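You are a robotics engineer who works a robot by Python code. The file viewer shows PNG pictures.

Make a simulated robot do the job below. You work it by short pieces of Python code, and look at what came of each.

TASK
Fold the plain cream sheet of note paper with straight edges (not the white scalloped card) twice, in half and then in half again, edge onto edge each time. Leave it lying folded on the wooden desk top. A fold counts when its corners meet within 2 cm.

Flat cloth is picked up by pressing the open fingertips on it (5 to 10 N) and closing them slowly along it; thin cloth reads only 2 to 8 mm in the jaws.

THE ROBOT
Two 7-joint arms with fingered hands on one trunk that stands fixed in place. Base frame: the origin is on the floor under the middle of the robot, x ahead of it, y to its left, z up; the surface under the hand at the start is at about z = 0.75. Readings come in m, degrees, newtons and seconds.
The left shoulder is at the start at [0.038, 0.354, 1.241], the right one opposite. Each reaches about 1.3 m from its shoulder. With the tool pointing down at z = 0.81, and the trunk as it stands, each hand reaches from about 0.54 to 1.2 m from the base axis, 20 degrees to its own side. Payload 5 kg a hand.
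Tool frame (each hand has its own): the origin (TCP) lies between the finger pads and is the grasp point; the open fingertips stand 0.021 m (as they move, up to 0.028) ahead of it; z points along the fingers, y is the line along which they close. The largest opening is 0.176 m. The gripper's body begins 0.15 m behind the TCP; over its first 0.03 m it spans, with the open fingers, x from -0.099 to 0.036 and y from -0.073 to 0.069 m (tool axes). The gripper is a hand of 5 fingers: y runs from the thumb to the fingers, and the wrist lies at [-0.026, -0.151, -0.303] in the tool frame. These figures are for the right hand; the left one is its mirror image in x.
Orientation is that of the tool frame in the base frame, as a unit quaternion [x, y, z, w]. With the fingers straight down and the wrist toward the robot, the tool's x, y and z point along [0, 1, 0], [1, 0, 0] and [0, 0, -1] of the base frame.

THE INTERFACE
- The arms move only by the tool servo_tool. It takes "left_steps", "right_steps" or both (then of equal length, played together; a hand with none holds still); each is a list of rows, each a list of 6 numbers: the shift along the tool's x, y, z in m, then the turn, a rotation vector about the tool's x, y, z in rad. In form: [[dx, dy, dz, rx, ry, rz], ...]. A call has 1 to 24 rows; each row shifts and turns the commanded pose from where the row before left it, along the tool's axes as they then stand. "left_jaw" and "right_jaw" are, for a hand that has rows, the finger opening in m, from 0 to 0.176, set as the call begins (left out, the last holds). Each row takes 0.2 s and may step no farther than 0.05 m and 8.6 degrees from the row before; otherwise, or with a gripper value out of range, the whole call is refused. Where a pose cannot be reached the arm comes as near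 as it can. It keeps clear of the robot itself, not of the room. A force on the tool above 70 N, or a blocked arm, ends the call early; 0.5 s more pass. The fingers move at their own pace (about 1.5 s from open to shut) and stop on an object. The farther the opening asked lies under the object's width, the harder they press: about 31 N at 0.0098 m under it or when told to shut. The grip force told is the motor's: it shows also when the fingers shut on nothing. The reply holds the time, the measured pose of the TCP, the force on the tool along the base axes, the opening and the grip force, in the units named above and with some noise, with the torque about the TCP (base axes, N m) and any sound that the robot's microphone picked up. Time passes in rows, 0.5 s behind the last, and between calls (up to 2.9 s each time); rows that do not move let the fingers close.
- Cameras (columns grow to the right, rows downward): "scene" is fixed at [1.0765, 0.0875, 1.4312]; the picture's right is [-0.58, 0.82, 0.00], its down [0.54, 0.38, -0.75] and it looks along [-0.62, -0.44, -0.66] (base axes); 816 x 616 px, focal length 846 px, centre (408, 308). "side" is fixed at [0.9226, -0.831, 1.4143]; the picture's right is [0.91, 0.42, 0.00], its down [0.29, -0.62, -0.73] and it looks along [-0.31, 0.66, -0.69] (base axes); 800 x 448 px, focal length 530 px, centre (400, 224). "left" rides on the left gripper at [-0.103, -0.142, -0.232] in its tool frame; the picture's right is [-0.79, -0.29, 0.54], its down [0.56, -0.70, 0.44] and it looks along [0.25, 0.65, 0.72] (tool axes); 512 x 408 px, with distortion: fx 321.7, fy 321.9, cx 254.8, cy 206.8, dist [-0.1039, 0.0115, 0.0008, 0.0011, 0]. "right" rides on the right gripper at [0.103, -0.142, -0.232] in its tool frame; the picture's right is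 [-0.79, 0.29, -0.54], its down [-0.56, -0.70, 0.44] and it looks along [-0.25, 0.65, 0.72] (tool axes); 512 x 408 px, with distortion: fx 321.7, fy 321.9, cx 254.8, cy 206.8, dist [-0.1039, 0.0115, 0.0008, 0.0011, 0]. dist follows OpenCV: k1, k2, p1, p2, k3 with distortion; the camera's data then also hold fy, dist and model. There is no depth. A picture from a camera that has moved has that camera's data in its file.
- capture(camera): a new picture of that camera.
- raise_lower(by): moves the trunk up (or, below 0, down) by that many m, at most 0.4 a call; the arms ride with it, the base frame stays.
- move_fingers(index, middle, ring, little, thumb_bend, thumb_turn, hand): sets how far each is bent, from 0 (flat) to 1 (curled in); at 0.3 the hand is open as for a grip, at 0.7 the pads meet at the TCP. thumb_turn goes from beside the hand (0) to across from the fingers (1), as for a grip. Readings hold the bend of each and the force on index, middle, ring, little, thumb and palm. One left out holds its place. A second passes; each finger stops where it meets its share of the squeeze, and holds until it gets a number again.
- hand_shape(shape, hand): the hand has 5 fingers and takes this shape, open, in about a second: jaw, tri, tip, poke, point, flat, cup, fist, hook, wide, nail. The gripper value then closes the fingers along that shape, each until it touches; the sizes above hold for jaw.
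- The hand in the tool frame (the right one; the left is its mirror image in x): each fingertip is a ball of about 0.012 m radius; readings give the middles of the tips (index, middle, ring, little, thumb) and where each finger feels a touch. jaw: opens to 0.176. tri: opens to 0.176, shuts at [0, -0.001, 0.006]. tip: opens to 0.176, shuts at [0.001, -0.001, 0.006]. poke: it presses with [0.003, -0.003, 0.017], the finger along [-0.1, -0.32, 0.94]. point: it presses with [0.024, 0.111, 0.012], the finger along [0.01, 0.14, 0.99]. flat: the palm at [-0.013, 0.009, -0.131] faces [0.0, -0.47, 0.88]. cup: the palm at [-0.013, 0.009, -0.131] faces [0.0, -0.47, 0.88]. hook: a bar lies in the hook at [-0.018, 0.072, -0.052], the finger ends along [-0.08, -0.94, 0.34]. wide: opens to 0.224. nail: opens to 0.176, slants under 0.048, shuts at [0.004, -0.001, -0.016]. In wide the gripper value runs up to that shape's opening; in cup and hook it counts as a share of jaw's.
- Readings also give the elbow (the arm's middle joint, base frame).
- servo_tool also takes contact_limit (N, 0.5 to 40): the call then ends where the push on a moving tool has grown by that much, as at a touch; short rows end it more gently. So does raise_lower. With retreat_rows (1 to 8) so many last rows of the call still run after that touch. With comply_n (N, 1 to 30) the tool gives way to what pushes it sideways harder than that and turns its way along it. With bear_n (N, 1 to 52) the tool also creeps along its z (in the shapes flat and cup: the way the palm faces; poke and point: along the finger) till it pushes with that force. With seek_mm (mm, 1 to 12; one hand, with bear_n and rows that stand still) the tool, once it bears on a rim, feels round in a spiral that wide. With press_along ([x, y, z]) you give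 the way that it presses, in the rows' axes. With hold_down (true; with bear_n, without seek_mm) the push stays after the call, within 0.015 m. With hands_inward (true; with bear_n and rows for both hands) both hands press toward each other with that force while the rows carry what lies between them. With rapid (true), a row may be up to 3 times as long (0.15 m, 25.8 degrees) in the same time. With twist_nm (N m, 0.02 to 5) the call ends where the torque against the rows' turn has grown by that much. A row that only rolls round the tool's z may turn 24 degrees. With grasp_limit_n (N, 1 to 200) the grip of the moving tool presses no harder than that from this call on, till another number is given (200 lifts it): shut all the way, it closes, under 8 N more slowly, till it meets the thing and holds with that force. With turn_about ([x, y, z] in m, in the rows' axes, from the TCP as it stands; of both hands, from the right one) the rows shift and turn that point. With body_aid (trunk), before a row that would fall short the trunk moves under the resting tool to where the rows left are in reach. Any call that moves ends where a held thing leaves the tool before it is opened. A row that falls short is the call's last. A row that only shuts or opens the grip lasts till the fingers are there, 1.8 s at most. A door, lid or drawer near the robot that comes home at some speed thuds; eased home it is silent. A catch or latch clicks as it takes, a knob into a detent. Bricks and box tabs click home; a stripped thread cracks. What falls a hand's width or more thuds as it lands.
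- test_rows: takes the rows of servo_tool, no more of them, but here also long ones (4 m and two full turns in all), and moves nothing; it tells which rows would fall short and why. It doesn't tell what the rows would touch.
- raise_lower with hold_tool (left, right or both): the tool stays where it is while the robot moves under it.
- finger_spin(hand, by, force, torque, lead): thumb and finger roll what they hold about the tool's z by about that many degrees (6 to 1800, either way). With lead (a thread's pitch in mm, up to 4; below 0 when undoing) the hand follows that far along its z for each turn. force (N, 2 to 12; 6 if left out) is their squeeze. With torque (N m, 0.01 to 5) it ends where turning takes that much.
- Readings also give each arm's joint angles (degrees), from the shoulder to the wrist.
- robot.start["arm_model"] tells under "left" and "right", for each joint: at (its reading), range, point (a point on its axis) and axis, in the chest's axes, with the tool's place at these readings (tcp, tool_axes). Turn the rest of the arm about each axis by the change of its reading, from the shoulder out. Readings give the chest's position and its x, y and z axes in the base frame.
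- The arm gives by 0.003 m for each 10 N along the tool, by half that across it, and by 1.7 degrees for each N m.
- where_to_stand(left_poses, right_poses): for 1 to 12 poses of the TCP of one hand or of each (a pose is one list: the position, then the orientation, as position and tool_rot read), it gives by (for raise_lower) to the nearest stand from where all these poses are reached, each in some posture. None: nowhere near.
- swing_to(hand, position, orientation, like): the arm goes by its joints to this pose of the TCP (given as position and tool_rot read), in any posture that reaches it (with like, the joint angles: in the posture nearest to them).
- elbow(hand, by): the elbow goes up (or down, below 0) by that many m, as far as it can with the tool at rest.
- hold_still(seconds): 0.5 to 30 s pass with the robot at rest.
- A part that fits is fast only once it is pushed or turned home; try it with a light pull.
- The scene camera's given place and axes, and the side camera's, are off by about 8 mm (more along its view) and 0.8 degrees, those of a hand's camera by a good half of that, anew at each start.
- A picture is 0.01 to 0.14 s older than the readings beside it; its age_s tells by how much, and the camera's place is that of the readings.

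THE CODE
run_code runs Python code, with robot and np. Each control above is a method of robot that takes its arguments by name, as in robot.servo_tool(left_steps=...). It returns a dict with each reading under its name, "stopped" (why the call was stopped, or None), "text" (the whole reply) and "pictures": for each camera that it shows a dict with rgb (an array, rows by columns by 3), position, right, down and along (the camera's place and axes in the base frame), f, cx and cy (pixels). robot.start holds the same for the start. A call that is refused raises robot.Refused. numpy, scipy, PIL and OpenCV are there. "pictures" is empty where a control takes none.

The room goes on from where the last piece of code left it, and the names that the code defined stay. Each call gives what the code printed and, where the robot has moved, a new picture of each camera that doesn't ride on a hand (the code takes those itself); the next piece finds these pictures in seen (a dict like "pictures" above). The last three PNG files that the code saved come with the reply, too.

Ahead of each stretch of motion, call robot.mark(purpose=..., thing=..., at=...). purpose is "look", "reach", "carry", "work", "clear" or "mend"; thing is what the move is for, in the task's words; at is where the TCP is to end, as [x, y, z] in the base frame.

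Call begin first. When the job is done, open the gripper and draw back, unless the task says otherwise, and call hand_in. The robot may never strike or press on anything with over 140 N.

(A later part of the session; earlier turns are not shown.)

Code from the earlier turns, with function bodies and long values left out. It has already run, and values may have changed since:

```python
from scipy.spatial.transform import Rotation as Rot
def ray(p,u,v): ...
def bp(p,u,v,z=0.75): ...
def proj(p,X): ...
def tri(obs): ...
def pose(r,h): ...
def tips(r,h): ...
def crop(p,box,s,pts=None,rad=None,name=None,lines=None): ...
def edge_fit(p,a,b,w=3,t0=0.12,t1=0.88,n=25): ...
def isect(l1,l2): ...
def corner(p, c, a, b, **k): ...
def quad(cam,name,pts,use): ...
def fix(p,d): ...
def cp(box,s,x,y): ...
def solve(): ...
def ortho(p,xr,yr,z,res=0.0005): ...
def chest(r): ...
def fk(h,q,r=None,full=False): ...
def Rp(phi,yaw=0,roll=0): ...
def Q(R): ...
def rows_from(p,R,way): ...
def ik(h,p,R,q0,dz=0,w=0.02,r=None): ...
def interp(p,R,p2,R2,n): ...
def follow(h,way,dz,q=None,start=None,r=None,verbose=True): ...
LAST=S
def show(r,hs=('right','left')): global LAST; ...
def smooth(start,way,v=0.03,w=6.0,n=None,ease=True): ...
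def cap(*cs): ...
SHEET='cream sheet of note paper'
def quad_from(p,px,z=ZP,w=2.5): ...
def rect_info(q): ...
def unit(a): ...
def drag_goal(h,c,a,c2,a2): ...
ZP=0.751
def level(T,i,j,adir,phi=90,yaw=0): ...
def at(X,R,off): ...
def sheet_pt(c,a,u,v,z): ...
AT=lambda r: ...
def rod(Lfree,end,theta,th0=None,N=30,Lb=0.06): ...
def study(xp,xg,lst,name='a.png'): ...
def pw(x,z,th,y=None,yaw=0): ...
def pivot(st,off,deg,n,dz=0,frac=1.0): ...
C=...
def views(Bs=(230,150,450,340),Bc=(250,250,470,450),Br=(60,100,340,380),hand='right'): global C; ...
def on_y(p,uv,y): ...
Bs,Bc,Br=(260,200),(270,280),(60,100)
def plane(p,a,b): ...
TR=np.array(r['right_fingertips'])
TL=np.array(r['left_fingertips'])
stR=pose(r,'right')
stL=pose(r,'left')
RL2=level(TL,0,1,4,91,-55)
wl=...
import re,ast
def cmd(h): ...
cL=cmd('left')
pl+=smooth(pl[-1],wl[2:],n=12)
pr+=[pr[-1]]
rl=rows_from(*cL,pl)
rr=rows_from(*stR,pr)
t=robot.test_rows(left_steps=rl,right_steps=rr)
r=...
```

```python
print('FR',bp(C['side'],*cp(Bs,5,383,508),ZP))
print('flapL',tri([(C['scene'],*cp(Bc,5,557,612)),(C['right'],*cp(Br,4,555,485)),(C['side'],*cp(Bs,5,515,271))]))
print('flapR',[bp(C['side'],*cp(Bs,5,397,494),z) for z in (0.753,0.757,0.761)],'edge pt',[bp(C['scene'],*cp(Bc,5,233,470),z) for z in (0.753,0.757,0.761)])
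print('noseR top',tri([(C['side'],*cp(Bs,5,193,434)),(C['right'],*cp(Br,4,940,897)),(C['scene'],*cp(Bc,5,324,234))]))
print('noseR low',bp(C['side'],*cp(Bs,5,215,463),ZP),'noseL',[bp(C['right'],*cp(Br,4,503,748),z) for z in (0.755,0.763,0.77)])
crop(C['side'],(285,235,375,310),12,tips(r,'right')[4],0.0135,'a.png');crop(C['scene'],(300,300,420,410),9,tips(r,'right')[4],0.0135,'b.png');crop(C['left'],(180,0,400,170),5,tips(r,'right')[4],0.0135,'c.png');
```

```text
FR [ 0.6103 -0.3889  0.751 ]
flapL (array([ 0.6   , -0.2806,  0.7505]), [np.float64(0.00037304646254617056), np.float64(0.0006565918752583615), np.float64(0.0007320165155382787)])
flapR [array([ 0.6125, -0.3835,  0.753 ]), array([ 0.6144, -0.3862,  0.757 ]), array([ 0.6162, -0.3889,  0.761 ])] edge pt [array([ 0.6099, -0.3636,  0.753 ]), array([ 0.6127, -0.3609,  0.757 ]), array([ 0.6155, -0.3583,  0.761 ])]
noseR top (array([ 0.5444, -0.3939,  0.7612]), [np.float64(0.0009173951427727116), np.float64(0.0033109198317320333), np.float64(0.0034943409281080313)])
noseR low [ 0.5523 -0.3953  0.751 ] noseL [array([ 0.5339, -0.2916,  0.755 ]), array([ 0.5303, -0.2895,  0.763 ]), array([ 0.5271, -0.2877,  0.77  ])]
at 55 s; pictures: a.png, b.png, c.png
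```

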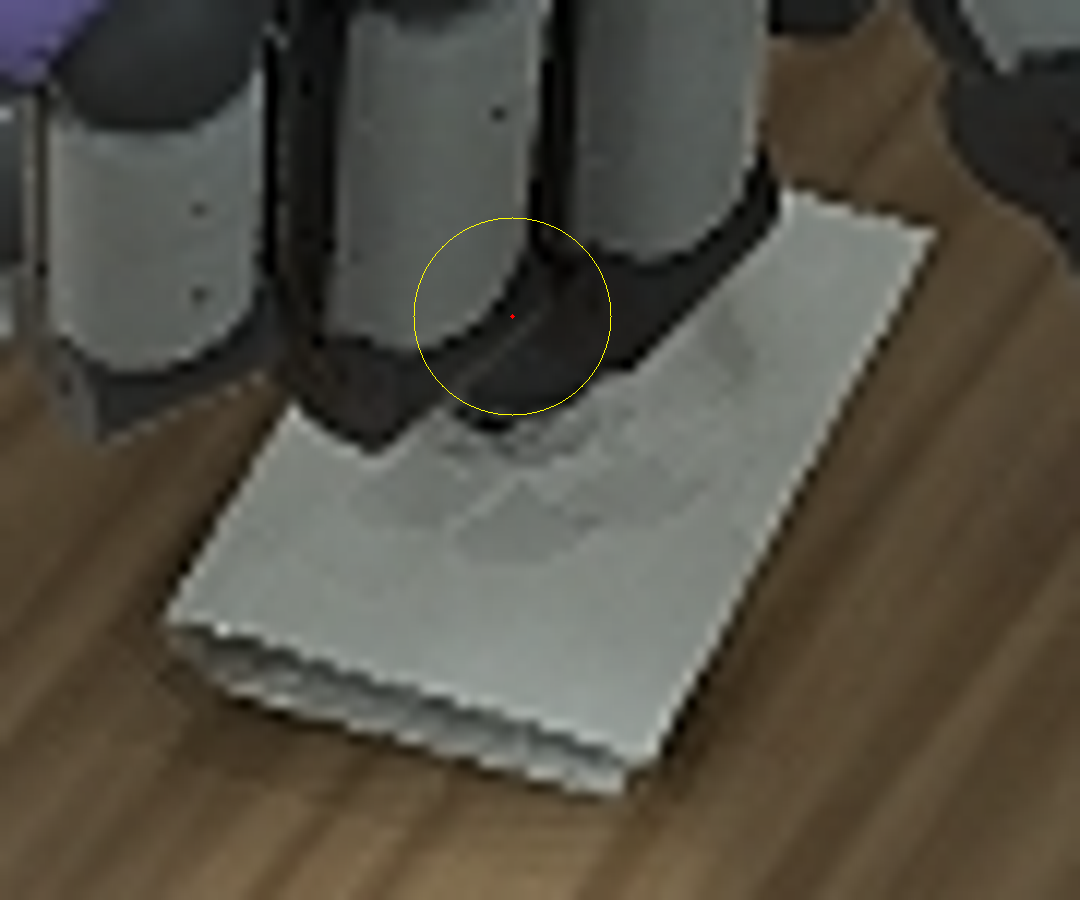

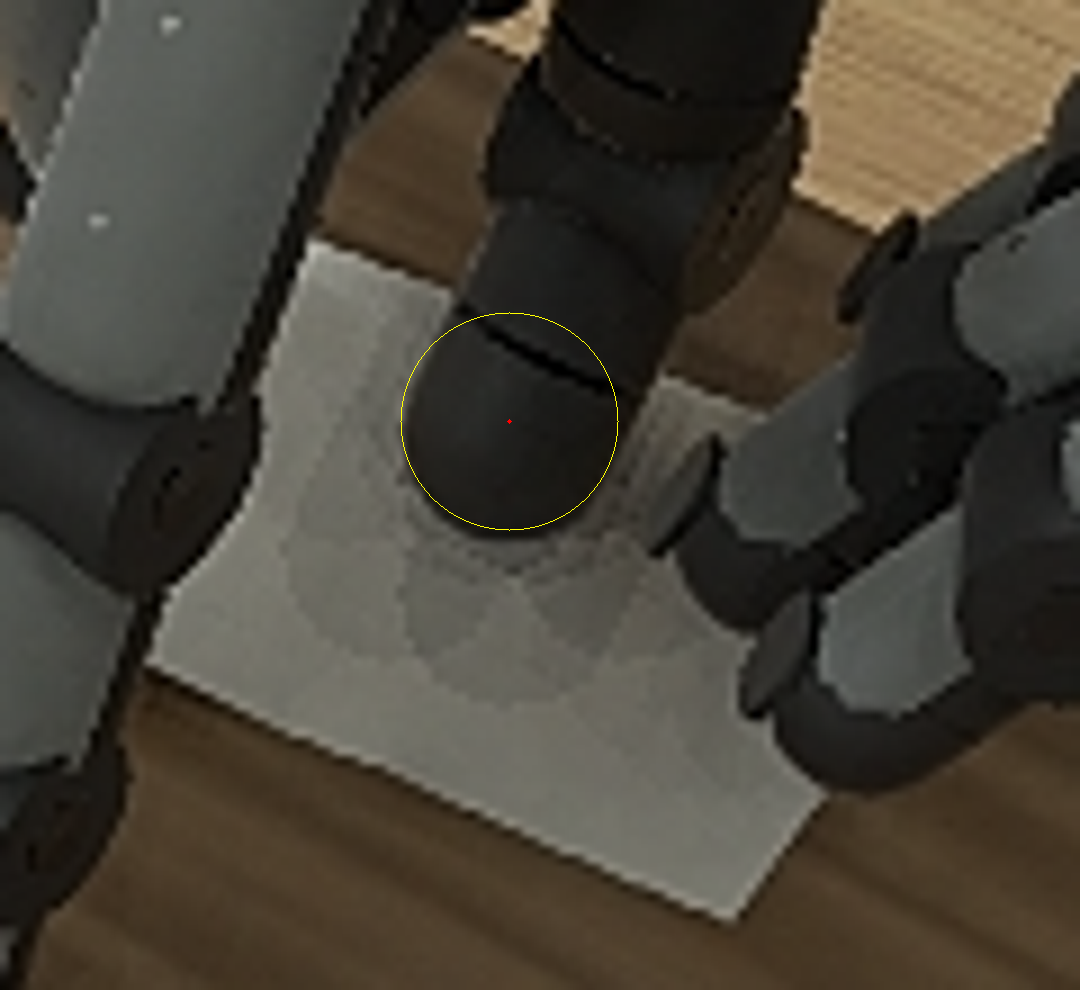

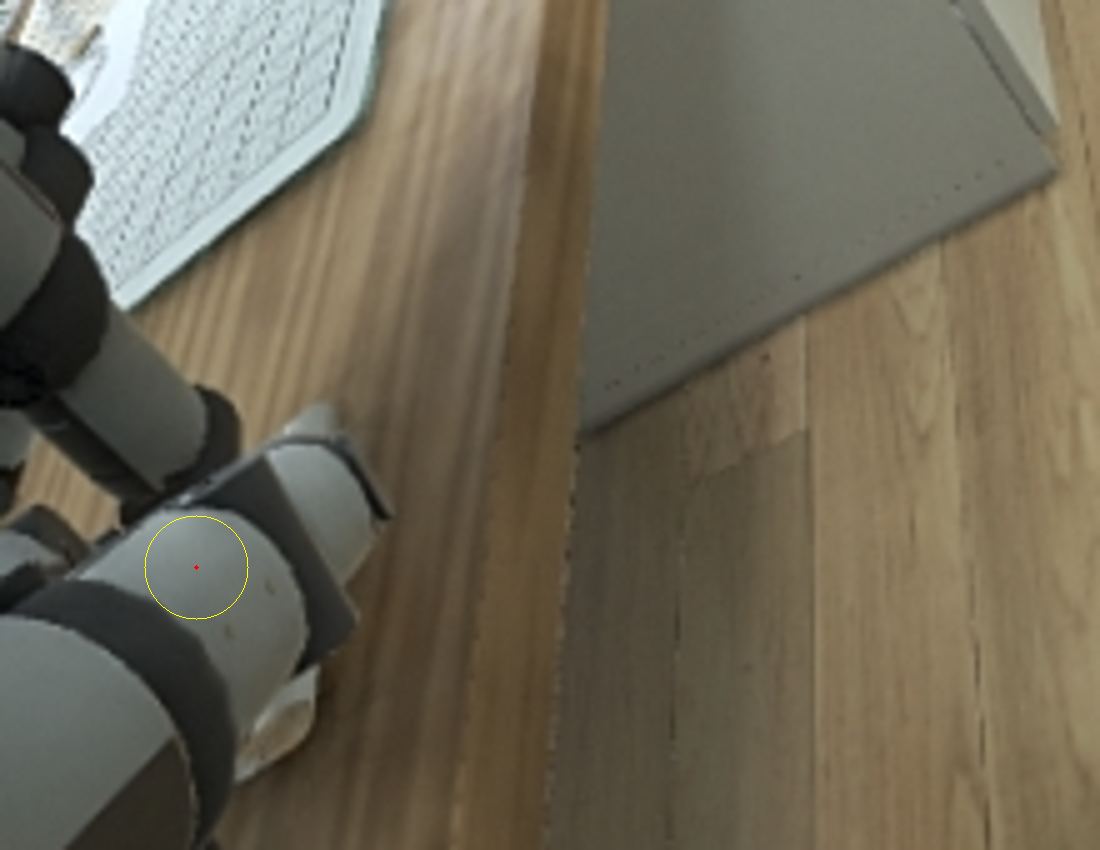

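```python
TR=np.array(LAST['right_fingertips']);TL=np.array(LAST['left_fingertips']);stR=pose(LAST,'right');stL=pose(LAST,'left')
RL2=level(TL,0,1,6.4,92,-53)
wl=[at([0.5340,-0.298,0.784],RL2,TL[0]),at([0.5335,-0.300,0.7655],RL2,TL[0])]
n=10
pl=smooth(stL,wl,n=n);pr=smooth(stR,[at([0.5655,-0.3392,0.7695],stR[1],TR[4])],n=5);pr+=[pr[-1]]*(n-5)
rl=rows_from(*stL,pl);rr=rows_from(*stR,pr)
t=robot.test_rows(left_steps=rl,right_steps=rr);print(t['text'])
robot.mark(purpose='work',thing=SHEET,at=[float(v) for v in pl[-1][0]])
def down(h): return [float(v) for v in pose(LAST,h)[1].T@np.array([0,0,-1.])]
if 'every row is in reach' in t['text']:
    r=show(robot.servo_tool(left_steps=rl,right_steps=rr))
    r=show(robot.servo_tool(left_steps=[[0]*6]*6,bear_n=9,press_along=down('left')));print(r.get('left_touch'),r['left_ft_torque'])
    views(Bs=(260,200,420,330),Bc=(270,280,440,420))
```

```text
every row is in reach
left fingertips at the last pose, as now bent (base frame): [[0.532, -0.3, 0.765], [0.575, -0.294, 0.765], [0.598, -0.264, 0.779], [0.606, -0.21, 0.801], [0.447, -0.269, 0.79]]
right fingertips at the last pose, as now bent (base frame): [[0.685, -0.334, 0.776], [0.553, -0.354, 0.87], [0.547, -0.382, 0.882], [0.543, -0.403, 0.891], [0.565, -0.338, 0.767]]
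t 57.1 stopped None
right [ 0.5633 -0.3406  0.7686] z [ 0.033  0.    -0.999] y [ 0.997 -0.066  0.032] F [-0.8, 0.9, 1.6] w 0.1265 g 1.1 ff [0.0, 0.1, 0.1, 0.0, 2.0, 0.0]
   tips [[0.707, -0.3327, 0.7916], [0.5543, -0.3548, 0.8712], [0.5489, -0.3837, 0.8837], [0.5451, -0.4046, 0.892], [0.568, -0.3396, 0.769]] bend [0.13, 1.0, 1.0, 1.0, 0.89, 1.0] q [7.8, 48.8, -44.7, 123.6, 3.4, -69.6, 63.7]
left [ 0.4712 -0.1447  0.7194] z [ 0.191  0.049 -0.98 ] y [ 0.508 -0.86   0.056] F [-0.1, -1.1, 0.4] w 0.168 g 0.1 ff [0.0, 0.0, 0.0, 0.0, 0.1, 0.0]
   tips [[0.5317, -0.3009, 0.7669], [0.5753, -0.2961, 0.7668], [0.5975, -0.2648, 0.7812], [0.6059, -0.2109, 0.8016], [0.4465, -0.2703, 0.7921]] bend [0.0, 0.0, 0.0, 0.01, 0.7, 0.0] q [29.3, 14.0, -80.7, 104.0, 3.8, -61.5, 25.0]
["left joints allow a turn about the tool's z of: [150.0, -90.0]", "right joints allow a turn about the tool's z of: [100.0, -250.0]"]
t 58.8 stopped None
right [ 0.5631 -0.3406  0.7686] z [ 0.033  0.    -0.999] y [ 0.997 -0.066  0.032] F [0.6, -0.2, 1.7] w 0.1323 g 0.8 ff [0.1, 0.0, 0.1, 0.0, 1.4, 0.1]
   tips [[0.7123, -0.3334, 0.7959], [0.5541, -0.3548, 0.8712], [0.5487, -0.3837, 0.8837], [0.5449, -0.4046, 0.892], [0.5678, -0.3396, 0.769]] bend [0.09, 1.0, 1.0, 1.0, 0.9, 1.0] q [7.8, 48.8, -44.7, 123.6, 3.4, -69.6, 63.7]
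left [ 0.4706 -0.1443  0.7086] z [ 0.206  0.024 -0.978] y [ 0.508 -0.857  0.086] F [-0.3, 0.5, 6.4] w 0.0003 g 0.0 ff [0.1, 0.2, 0.0, 0.0, 0.0, 0.1]
   tips [[0.5306, -0.3001, 0.7618], [0.5743, -0.2956, 0.7627], [0.5961, -0.2626, 0.7753], [0.6042, -0.2082, 0.7945], [0.445, -0.2681, 0.7841]] bend [0.0, 0.0, 0.0, 0.01, 0.7, 0.0] q [28.0, 14.5, -80.7, 103.2, 1.7, -58.7, 25.7]
["left joints allow a turn about the tool's z of: [150.0, -90.0]"]
None [-1.0, -0.59, -0.07]
at 59 s; pictures: scene, side, a.png, b.png, c.png
```

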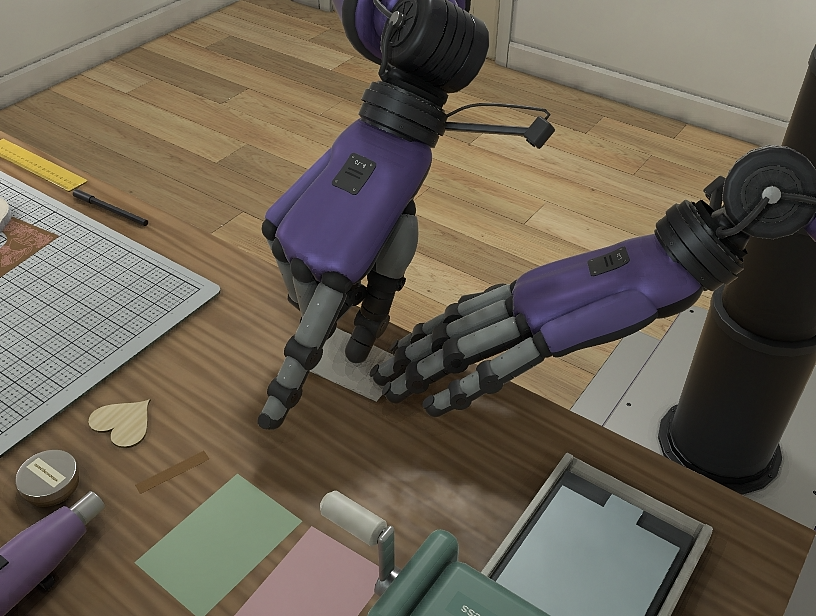

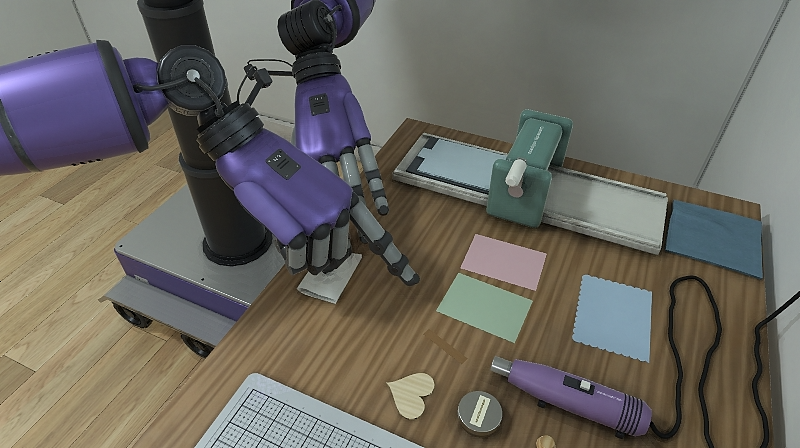

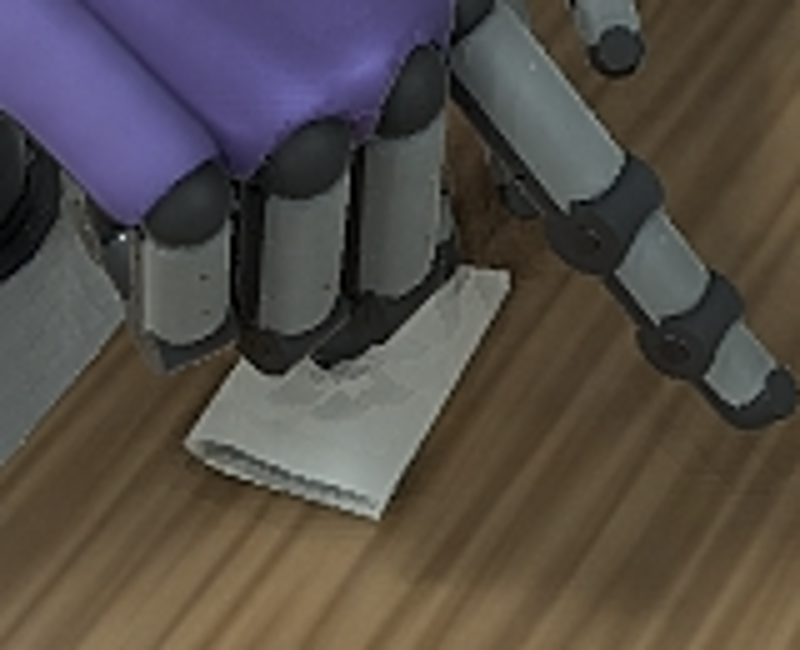

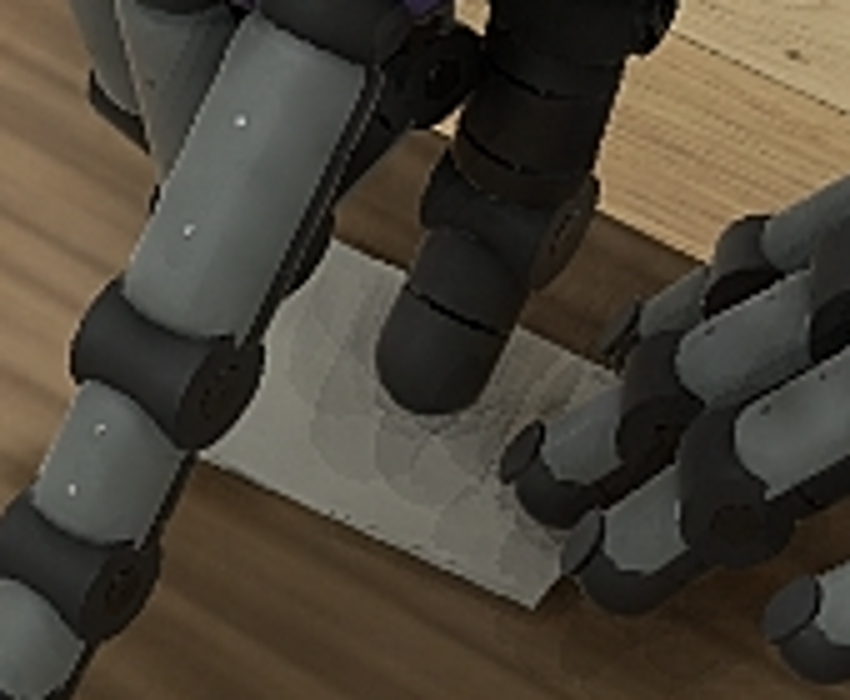

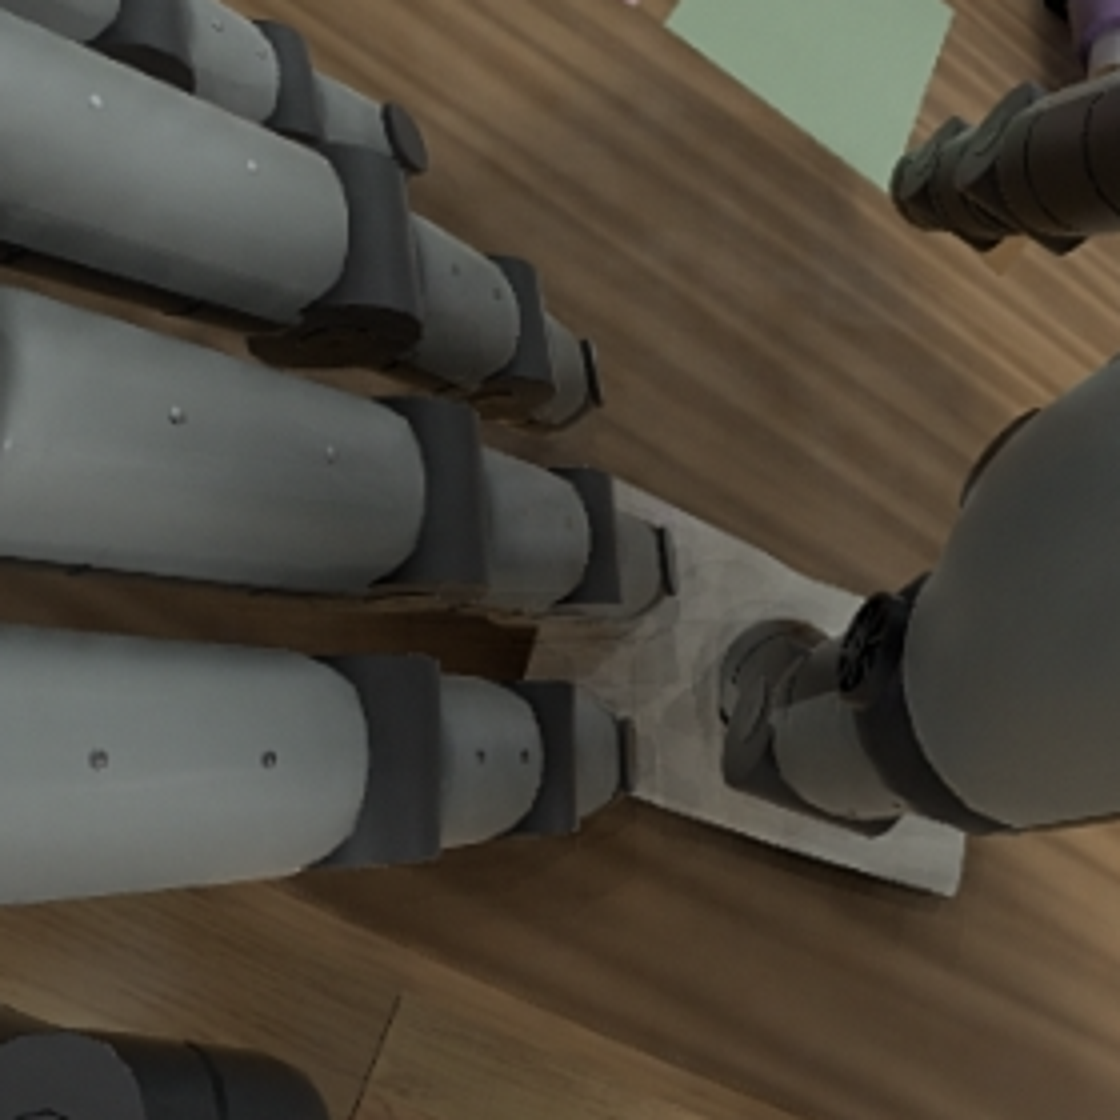

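```python
TF=np.array([[0.0196,0.163,-0.037],[-0.019,0.186,-0.0335],[-0.0566,0.171,-0.042],[-0.096,0.130,-0.06],[0.071,0.0995,-0.082]])
print('noseR',tri([(C['side'],*cp(Bs,5,184,443)),(C['right'],*cp(Br,4,953,895))]),'FR',bp(C['side'],*cp(Bs,5,379,520),ZP),'FL',bp(C['scene'],*cp(Bc,5,535,610),0.752),bp(C['side'],*cp(Bs,5,510,274),0.752))
print('crease pts',bp(C['right'],*cp(Br,4,632,795),0.752),bp(C['right'],*cp(Br,4,740,830),0.754),bp(C['scene'],*cp(Bc,5,612,372),0.752))
stR=pose(LAST,'right')
RF=level(TF,0,1,6,91,65)
hov=at([0.536,-0.348,0.84],RF,TF[0])
wr=[(stR[0]+[-0.001,-0.003,0.018],stR[1]),([0.535,-0.43,0.815],Rp(90,26)),hov]
rr=rows_from(*stR,smooth(stR,wr,v=0.025,w=6.5));print(len(rr),hov[0])
t=robot.test_rows(right_steps=rr);print(t['text'])
robot.mark(purpose='reach',thing=SHEET,at=[float(v) for v in hov[0]])
if 'every row is in reach' in t['text']:
    r=show(robot.servo_tool(right_steps=rr),['right'])
    r=show(robot.hand_shape(shape='flat',hand='right'));print(r['right_fingertips'])
    views(Bs=(260,200,420,330),Bc=(270,280,440,420),Br=(230,30,450,230),hand='left')
```

```text
noseR (array([ 0.5445, -0.3977,  0.7598]), [np.float64(0.0007871994733729584), np.float64(0.0007871994733729054)]) FR [ 0.6115 -0.3936  0.751 ] FL [ 0.6033 -0.2845  0.752 ] [ 0.6002 -0.2831  0.752 ]
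crease pts [ 0.5359 -0.319   0.752 ] [ 0.5389 -0.3441  0.754 ] [ 0.5349 -0.3137  0.752 ]
14 [ 0.4886 -0.5045  0.8002]
every row is in reach
right fingertips at the last pose, as now bent (base frame): [[0.532, -0.36, 0.824], [0.49, -0.512, 0.903], [0.514, -0.528, 0.917], [0.531, -0.538, 0.928], [0.488, -0.499, 0.798]]
t 62.2 stopped None
right [ 0.4858 -0.5024  0.7988] z [ 0.087 -0.003 -0.996] y [0.421 0.906 0.034] F [-0.6, -0.4, -0.4] w 0.1375 g 0.2 ff [0.0, 0.0, 0.0, 0.0, 0.0, 0.0]
   tips [[0.5317, -0.3561, 0.8287], [0.4879, -0.5125, 0.9022], [0.5119, -0.5276, 0.9171], [0.5293, -0.5384, 0.9271], [0.4865, -0.4977, 0.7991]] bend [0.08, 1.0, 1.0, 1.0, 0.89, 1.0] q [19.7, 82.4, -58.3, 113.0, 101.0, -25.4, -59.9]
["right joints allow a turn about the tool's z of: [10.0, -170.0]"]
t 63.1 stopped None
right [ 0.4869 -0.5017  0.7996] z [ 0.08   0.003 -0.997] y [0.419 0.907 0.036] F [0.2, 1.5, 1.1] w 0.1679 g 0.1 ff [0.1, 0.0, 0.1, 0.0, 0.0, 0.0]
   tips [[0.535, -0.3403, 0.8475], [0.5777, -0.3463, 0.8351], [0.6014, -0.3833, 0.8373], [0.6184, -0.4386, 0.8567], [0.4494, -0.3837, 0.8764]] bend [0.0, 0.03, 0.08, 0.18, 0.31, 0.1] q [19.8, 82.2, -58.2, 112.8, 101.9, -25.8, -60.5]
left [ 0.4709 -0.1445  0.709 ] z [ 0.206  0.022 -0.978] y [ 0.504 -0.859  0.087] F [-0.6, -1.0, 6.1] w 0.1681 g 0.1 ff [0.2, 0.2, 0.0, 0.0, 0.0, 0.1]
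   tips [[0.5297, -0.3005, 0.7618], [0.5737, -0.295, 0.7627], [0.5958, -0.2633, 0.7759], [0.6041, -0.2089, 0.7951], [0.4447, -0.268, 0.7846]] bend [0.0, 0.0, 0.0, 0.01, 0.7, 0.0] q [27.9, 14.6, -80.7, 103.1, 1.5, -58.3, 25.8]
[[0.0209, 0.1683, -0.0434], [-0.0194, 0.1803, -0.0277], [-0.0565, 0.1567, -0.0281], [-0.0965, 0.1144, -0.0462], [0.078, 0.0942, -0.0792]]
at 63 s; pictures: scene, side, a.png, b.png, c.png
```

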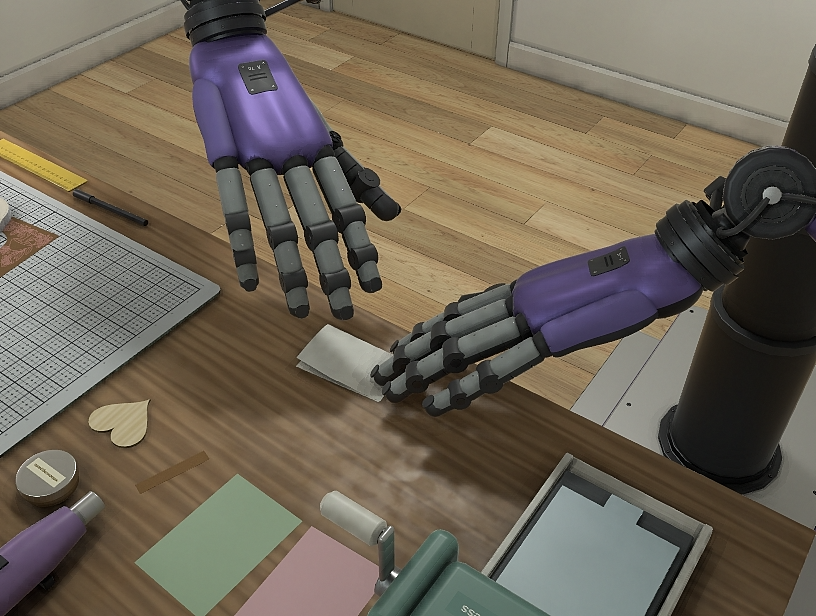

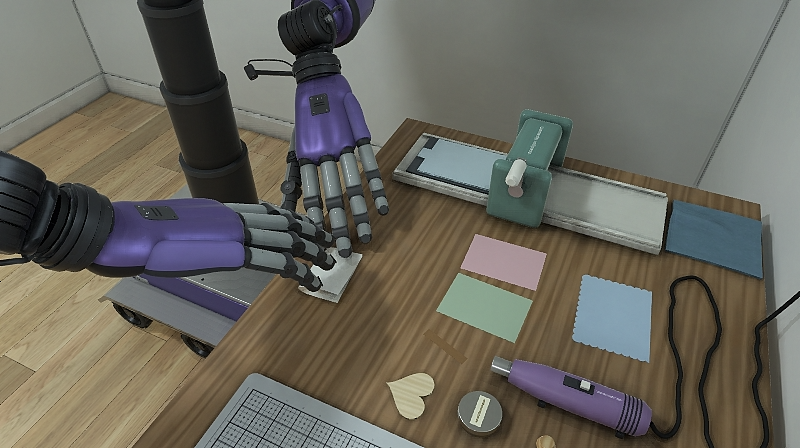

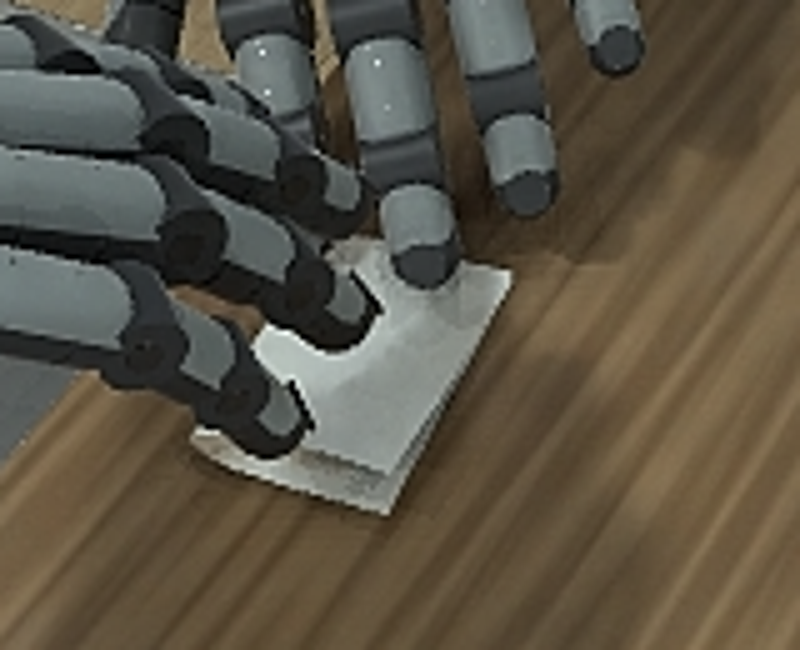

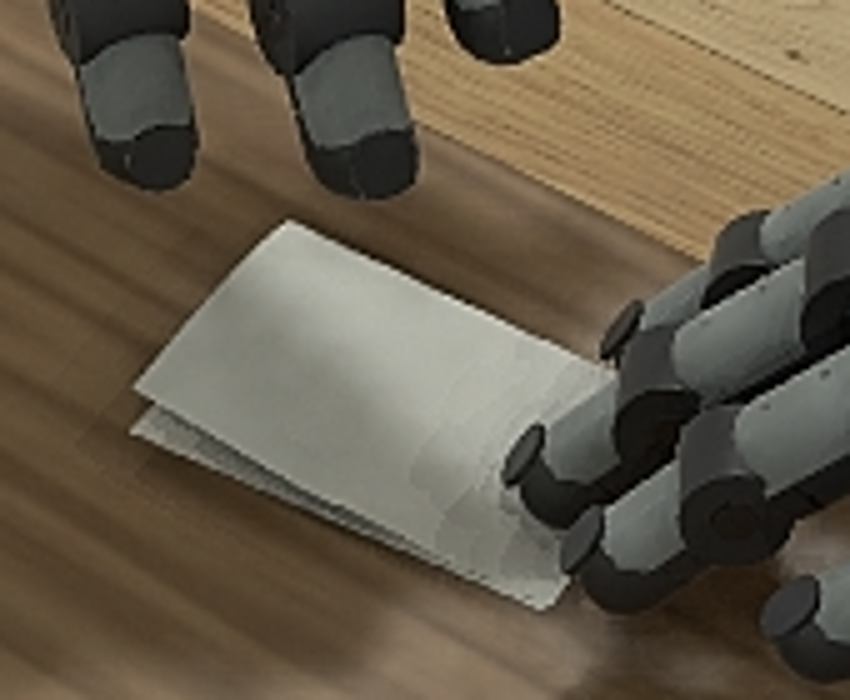

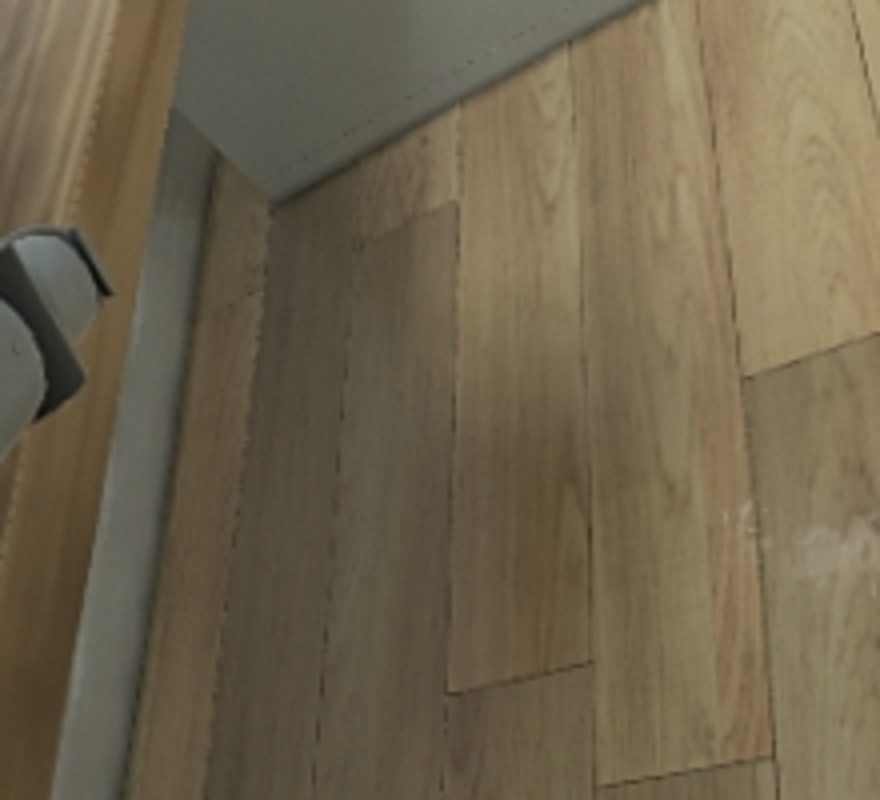

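```python
print(LAST['left_fingertips'])
print('FR',bp(C['side'],*cp(Bs,5,388,516),ZP),bp(C['scene'],*cp(Bc,5,129,433),ZP),'flapR',tri([(C['side'],*cp(Bs,5,388,474)),(C['scene'],*cp(Bc,5,134,387))]),'nose',tri([(C['side'],*cp(Bs,5,190,437)),(C['scene'],*cp(Bc,5,288,219))]),'FL',bp(C['scene'],*cp(Bc,5,543,612),0.752))
TF=np.array(LAST['left_fingertips'])*[-1,1,1];TF[0]=[0.0209,0.1683,-0.0434]
RF=level(TF,0,1,6,92,65);print(RF)
stR=pose(LAST,'right')
def rotw(X,R,deg,X2): return at(X2,Rot.from_euler('z',deg,degrees=True).as_matrix()@R,TF[0])
w=[at([0.541,-0.334,0.763],RF,TF[0]),at([0.547,-0.388,0.763],RF,TF[0])]
for k in range(1,5): w.append(rotw(None,RF,-24*k,[0.547-0.007*k,-0.388+0.010*k,0.763]));print(robot.test_rows(right_steps=rows_from(*stR,w))['text'])
q=follow('right',w,0,q=LAST['right_joint angles'],start=stR,r=LAST)
```

```text
[[-0.0205, 0.1683, -0.0429], [0.0194, 0.1858, -0.0346], [0.0566, 0.1709, -0.0423], [0.095, 0.13, -0.0581], [-0.0709, 0.0995, -0.0821]]
FR [ 0.6133 -0.391   0.751 ] [ 0.6133 -0.3914  0.751 ] flapR (array([ 0.6133, -0.3879,  0.768 ]), [np.float64(0.0002129310094624441), np.float64(0.00021293100946261073)]) nose (array([ 0.5471, -0.3981,  0.7638]), [np.float64(0.00047510686802492065), np.float64(0.0004751068680249714)]) FL [ 0.6027 -0.2827  0.752 ]
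[[-0.9355  0.2923  0.1987]
 [ 0.296   0.9551 -0.0114]
 [-0.1931  0.0482 -0.98  ]]
every row is in reach
right fingertips at the last pose, as now bent (base frame): [[0.54, -0.38, 0.761], [0.58, -0.398, 0.756], [0.593, -0.44, 0.762], [0.59, -0.495, 0.787], [0.444, -0.394, 0.782]]
every row is in reach
right fingertips at the last pose, as now bent (base frame): [[0.533, -0.37, 0.761], [0.562, -0.403, 0.756], [0.557, -0.446, 0.762], [0.532, -0.496, 0.786], [0.439, -0.343, 0.781]]
every row is in reach
right fingertips at the last pose, as now bent (base frame): [[0.526, -0.359, 0.761], [0.539, -0.401, 0.756], [0.516, -0.439, 0.762], [0.474, -0.474, 0.786], [0.451, -0.297, 0.781]]
every row is in reach
right fingertips at the last pose, as now bent (base frame): [[0.519, -0.349, 0.761], [0.514, -0.393, 0.756], [0.478, -0.418, 0.761], [0.425, -0.433, 0.785], [0.476, -0.262, 0.78]]
   [ 0.52  -0.501  0.716] [ 18.  72. -57. 101. 105. -27. -79.] 0.0 elbow [ 0.1  -0.82  1.27]
   [ 0.526 -0.555  0.716] [ 15.  73. -53.  96. 115. -30. -91.] 0.0 elbow [ 0.09 -0.82  1.28]
   [ 0.453 -0.522  0.716] [-19.  73. -26. 113.  49. -17. -14.] 0.0 elbow [-0.   -0.83  1.28]
   [ 0.395 -0.464  0.716] [-38.  41.  -3. 126.  15. -40.   5.] 0.0 elbow [-0.18 -0.68  1.12]
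   [ 0.36  -0.39   0.716] [-39.  12.  -6. 131. -14. -54.  14.] 0.0 elbow [-0.26 -0.46  1.04]
   [ 0.355 -0.31   0.716] [-37. -13. -12. 127. -45. -60.  28.] 0.0 elbow [-0.25 -0.24  1.04]
at 63 s; pictures: scene, side
```

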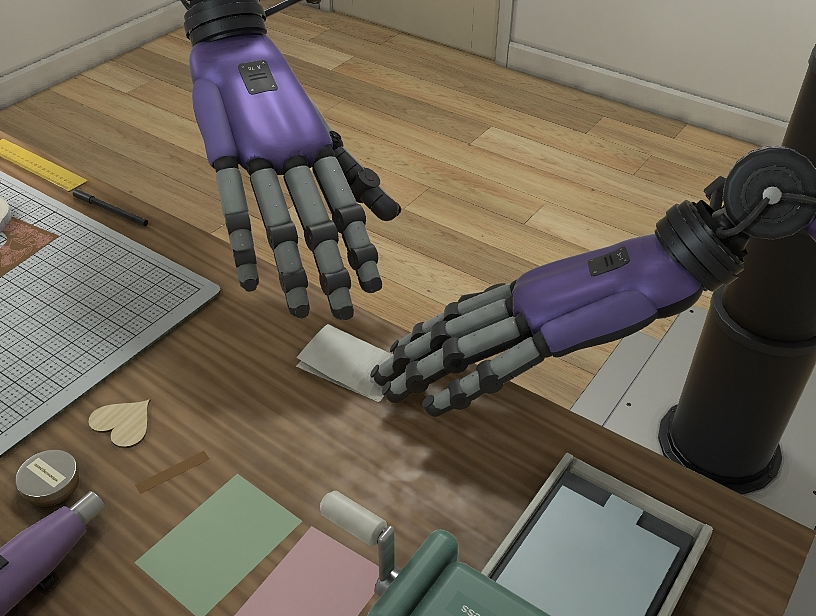

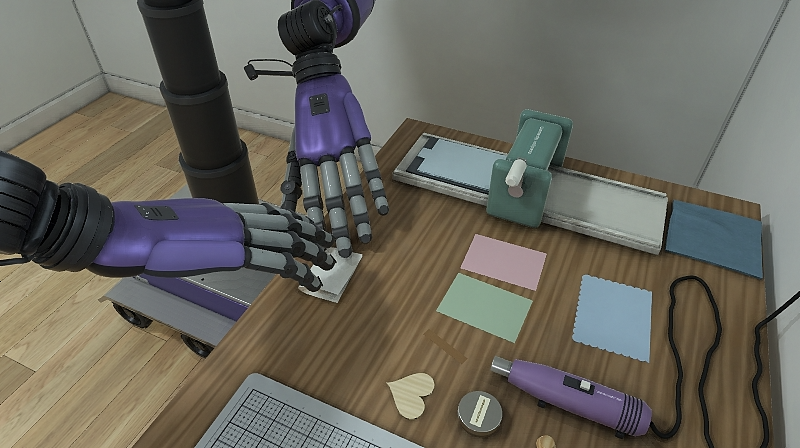

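```python
stR=cmd('right')
g=at([0.5412,-0.334,0.768],RF,TF[0])
robot.mark(purpose='reach',thing=SHEET,at=[float(v) for v in g[0]])
r=show(robot.servo_tool(right_steps=rows_from(*stR,smooth(stR,[at([0.541,-0.335,0.79],RF,TF[0]),g],v=0.012,w=3))),['right']);print(r['right_fingertips'])
```

```text
right cmd-meas [ 0.0002 -0.0007 -0.0005] [-0.68 -0.59 -0.17] fit 0.0012
t 65.5 stopped None
right [ 0.5187 -0.5021  0.72  ] z [ 0.188 -0.01  -0.982] y [0.292 0.955 0.046] F [-0.9, -0.4, -0.2] w 0.1679 g 0.1 ff [0.0, 0.1, 0.0, 0.0, 0.1, 0.1]
   tips [[0.54, -0.3347, 0.7665], [0.5843, -0.33, 0.7647], [0.6133, -0.3561, 0.7797], [0.635, -0.4037, 0.8057], [0.4655, -0.3859, 0.7915]] bend [0.0, 0.0, 0.0, 0.0, 0.3, 0.0] q [18.7, 73.8, -58.9, 103.1, 105.3, -25.6, -78.9]
["right joints allow a turn about the tool's z of: [10.0, -200.0]"]
[[0.0209, 0.1683, -0.0434], [-0.0189, 0.1856, -0.0334], [-0.0565, 0.1698, -0.0424], [-0.0957, 0.1319, -0.0633], [0.0712, 0.0988, -0.0814]]
at 65 s; pictures: scene, side
```

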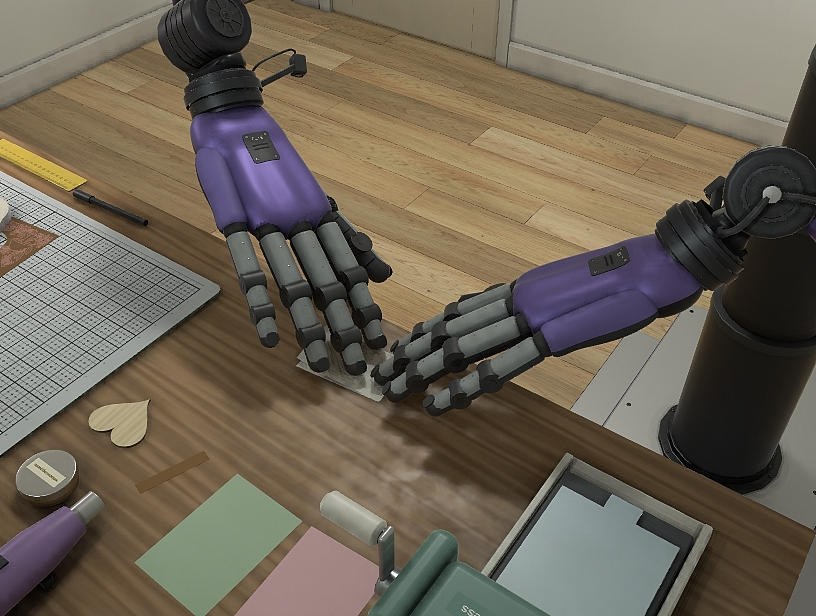

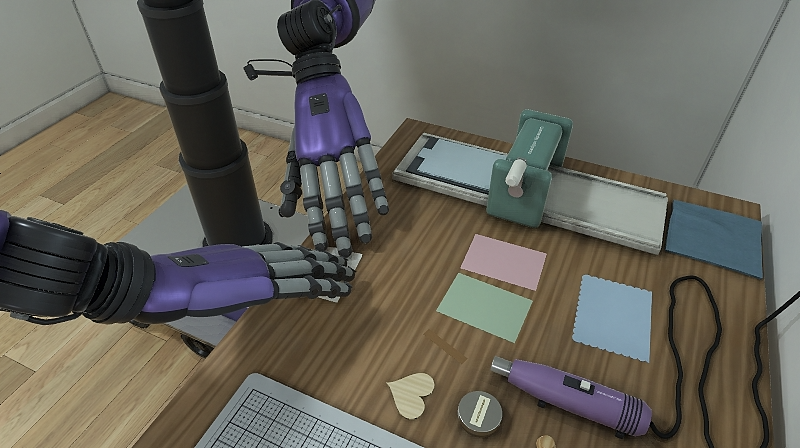

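```python
TF=np.array(LAST['right_fingertips']);stR=pose(LAST,'right')
def tilt_up(R,adir,deg): # raise what lies toward adir
    return Rot.from_rotvec(np.array([*unit(adir-90),0])*np.radians(deg)).as_matrix()@R
RF=level(TF,0,1,6,92,65);RFs=tilt_up(RF,6,2.5)
X0=np.array([0.5412,-0.334,0.7615]);X1=X0+np.array([*unit(-84),0])*0.054
a=at(X0,RFs,TF[0]);print(a[0]+TF@RFs.T)
way=smooth(stR,[a],n=2,ease=False)+[a]*3+smooth(a,[at(X1,RFs,TF[0])],v=0.007)+[at(X1,RFs,TF[0])]
robot.mark(purpose='work',thing=SHEET,at=[float(v) for v in way[-1][0]])
r=show(robot.servo_tool(right_steps=rows_from(*stR,way),bear_n=3.5,press_along=down('right')));print(r['right_fingertips'],r['right_ft_torque'])
views(Bs=(260,200,420,330),Bc=(270,280,440,420),Br=(130,60,410,340))
```

```text
[[ 0.5412 -0.334   0.7615]
 [ 0.5854 -0.3293  0.7634]
 [ 0.6131 -0.3556  0.7806]
 [ 0.6326 -0.4033  0.8079]
 [ 0.4648 -0.3853  0.7798]]
t 68.7 stopped None
right [ 0.5301 -0.552   0.7096] z [ 0.274  0.013 -0.962] y [0.283 0.955 0.093] F [-0.7, 1.8, 3.6] w 0.0 g 0.0 ff [0.2, 0.0, 0.0, 0.0, 0.0, 0.0]
   tips [[0.5486, -0.3854, 0.7621], [0.5908, -0.3808, 0.7639], [0.6184, -0.4072, 0.7808], [0.638, -0.4553, 0.8075], [0.4702, -0.4375, 0.7787]] bend [0.0, 0.0, 0.0, 0.0, 0.3, 0.0] q [8.3, 73.8, -48.6, 97.3, 123.3, -25.7, -102.5]
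left [ 0.4707 -0.1444  0.709 ] z [ 0.205  0.022 -0.979] y [ 0.507 -0.858  0.087] F [0.0, -0.7, 5.6] w 0.1681 g 0.1 ff [0.0, 0.2, 0.1, 0.0, 0.0, 0.0]
   tips [[0.5292, -0.3004, 0.7621], [0.574, -0.2946, 0.7626], [0.596, -0.2629, 0.7758], [0.6042, -0.2084, 0.7949], [0.4449, -0.2679, 0.7848]] bend [0.0, 0.0, 0.0, 0.01, 0.7, 0.0] q [28.0, 14.6, -80.7, 103.3, 1.5, -58.5, 25.8]
["right joints allow a turn about the tool's z of: [270.0, -200.0]"]
[[0.019, 0.1692, -0.0433], [-0.0189, 0.1856, -0.0334], [-0.0565, 0.1698, -0.0424], [-0.0957, 0.1319, -0.0633], [0.0712, 0.0988, -0.0814]] [0.58, -0.04, 0.06]
at 69 s; pictures: scene, side, a.png, b.png, c.png
```

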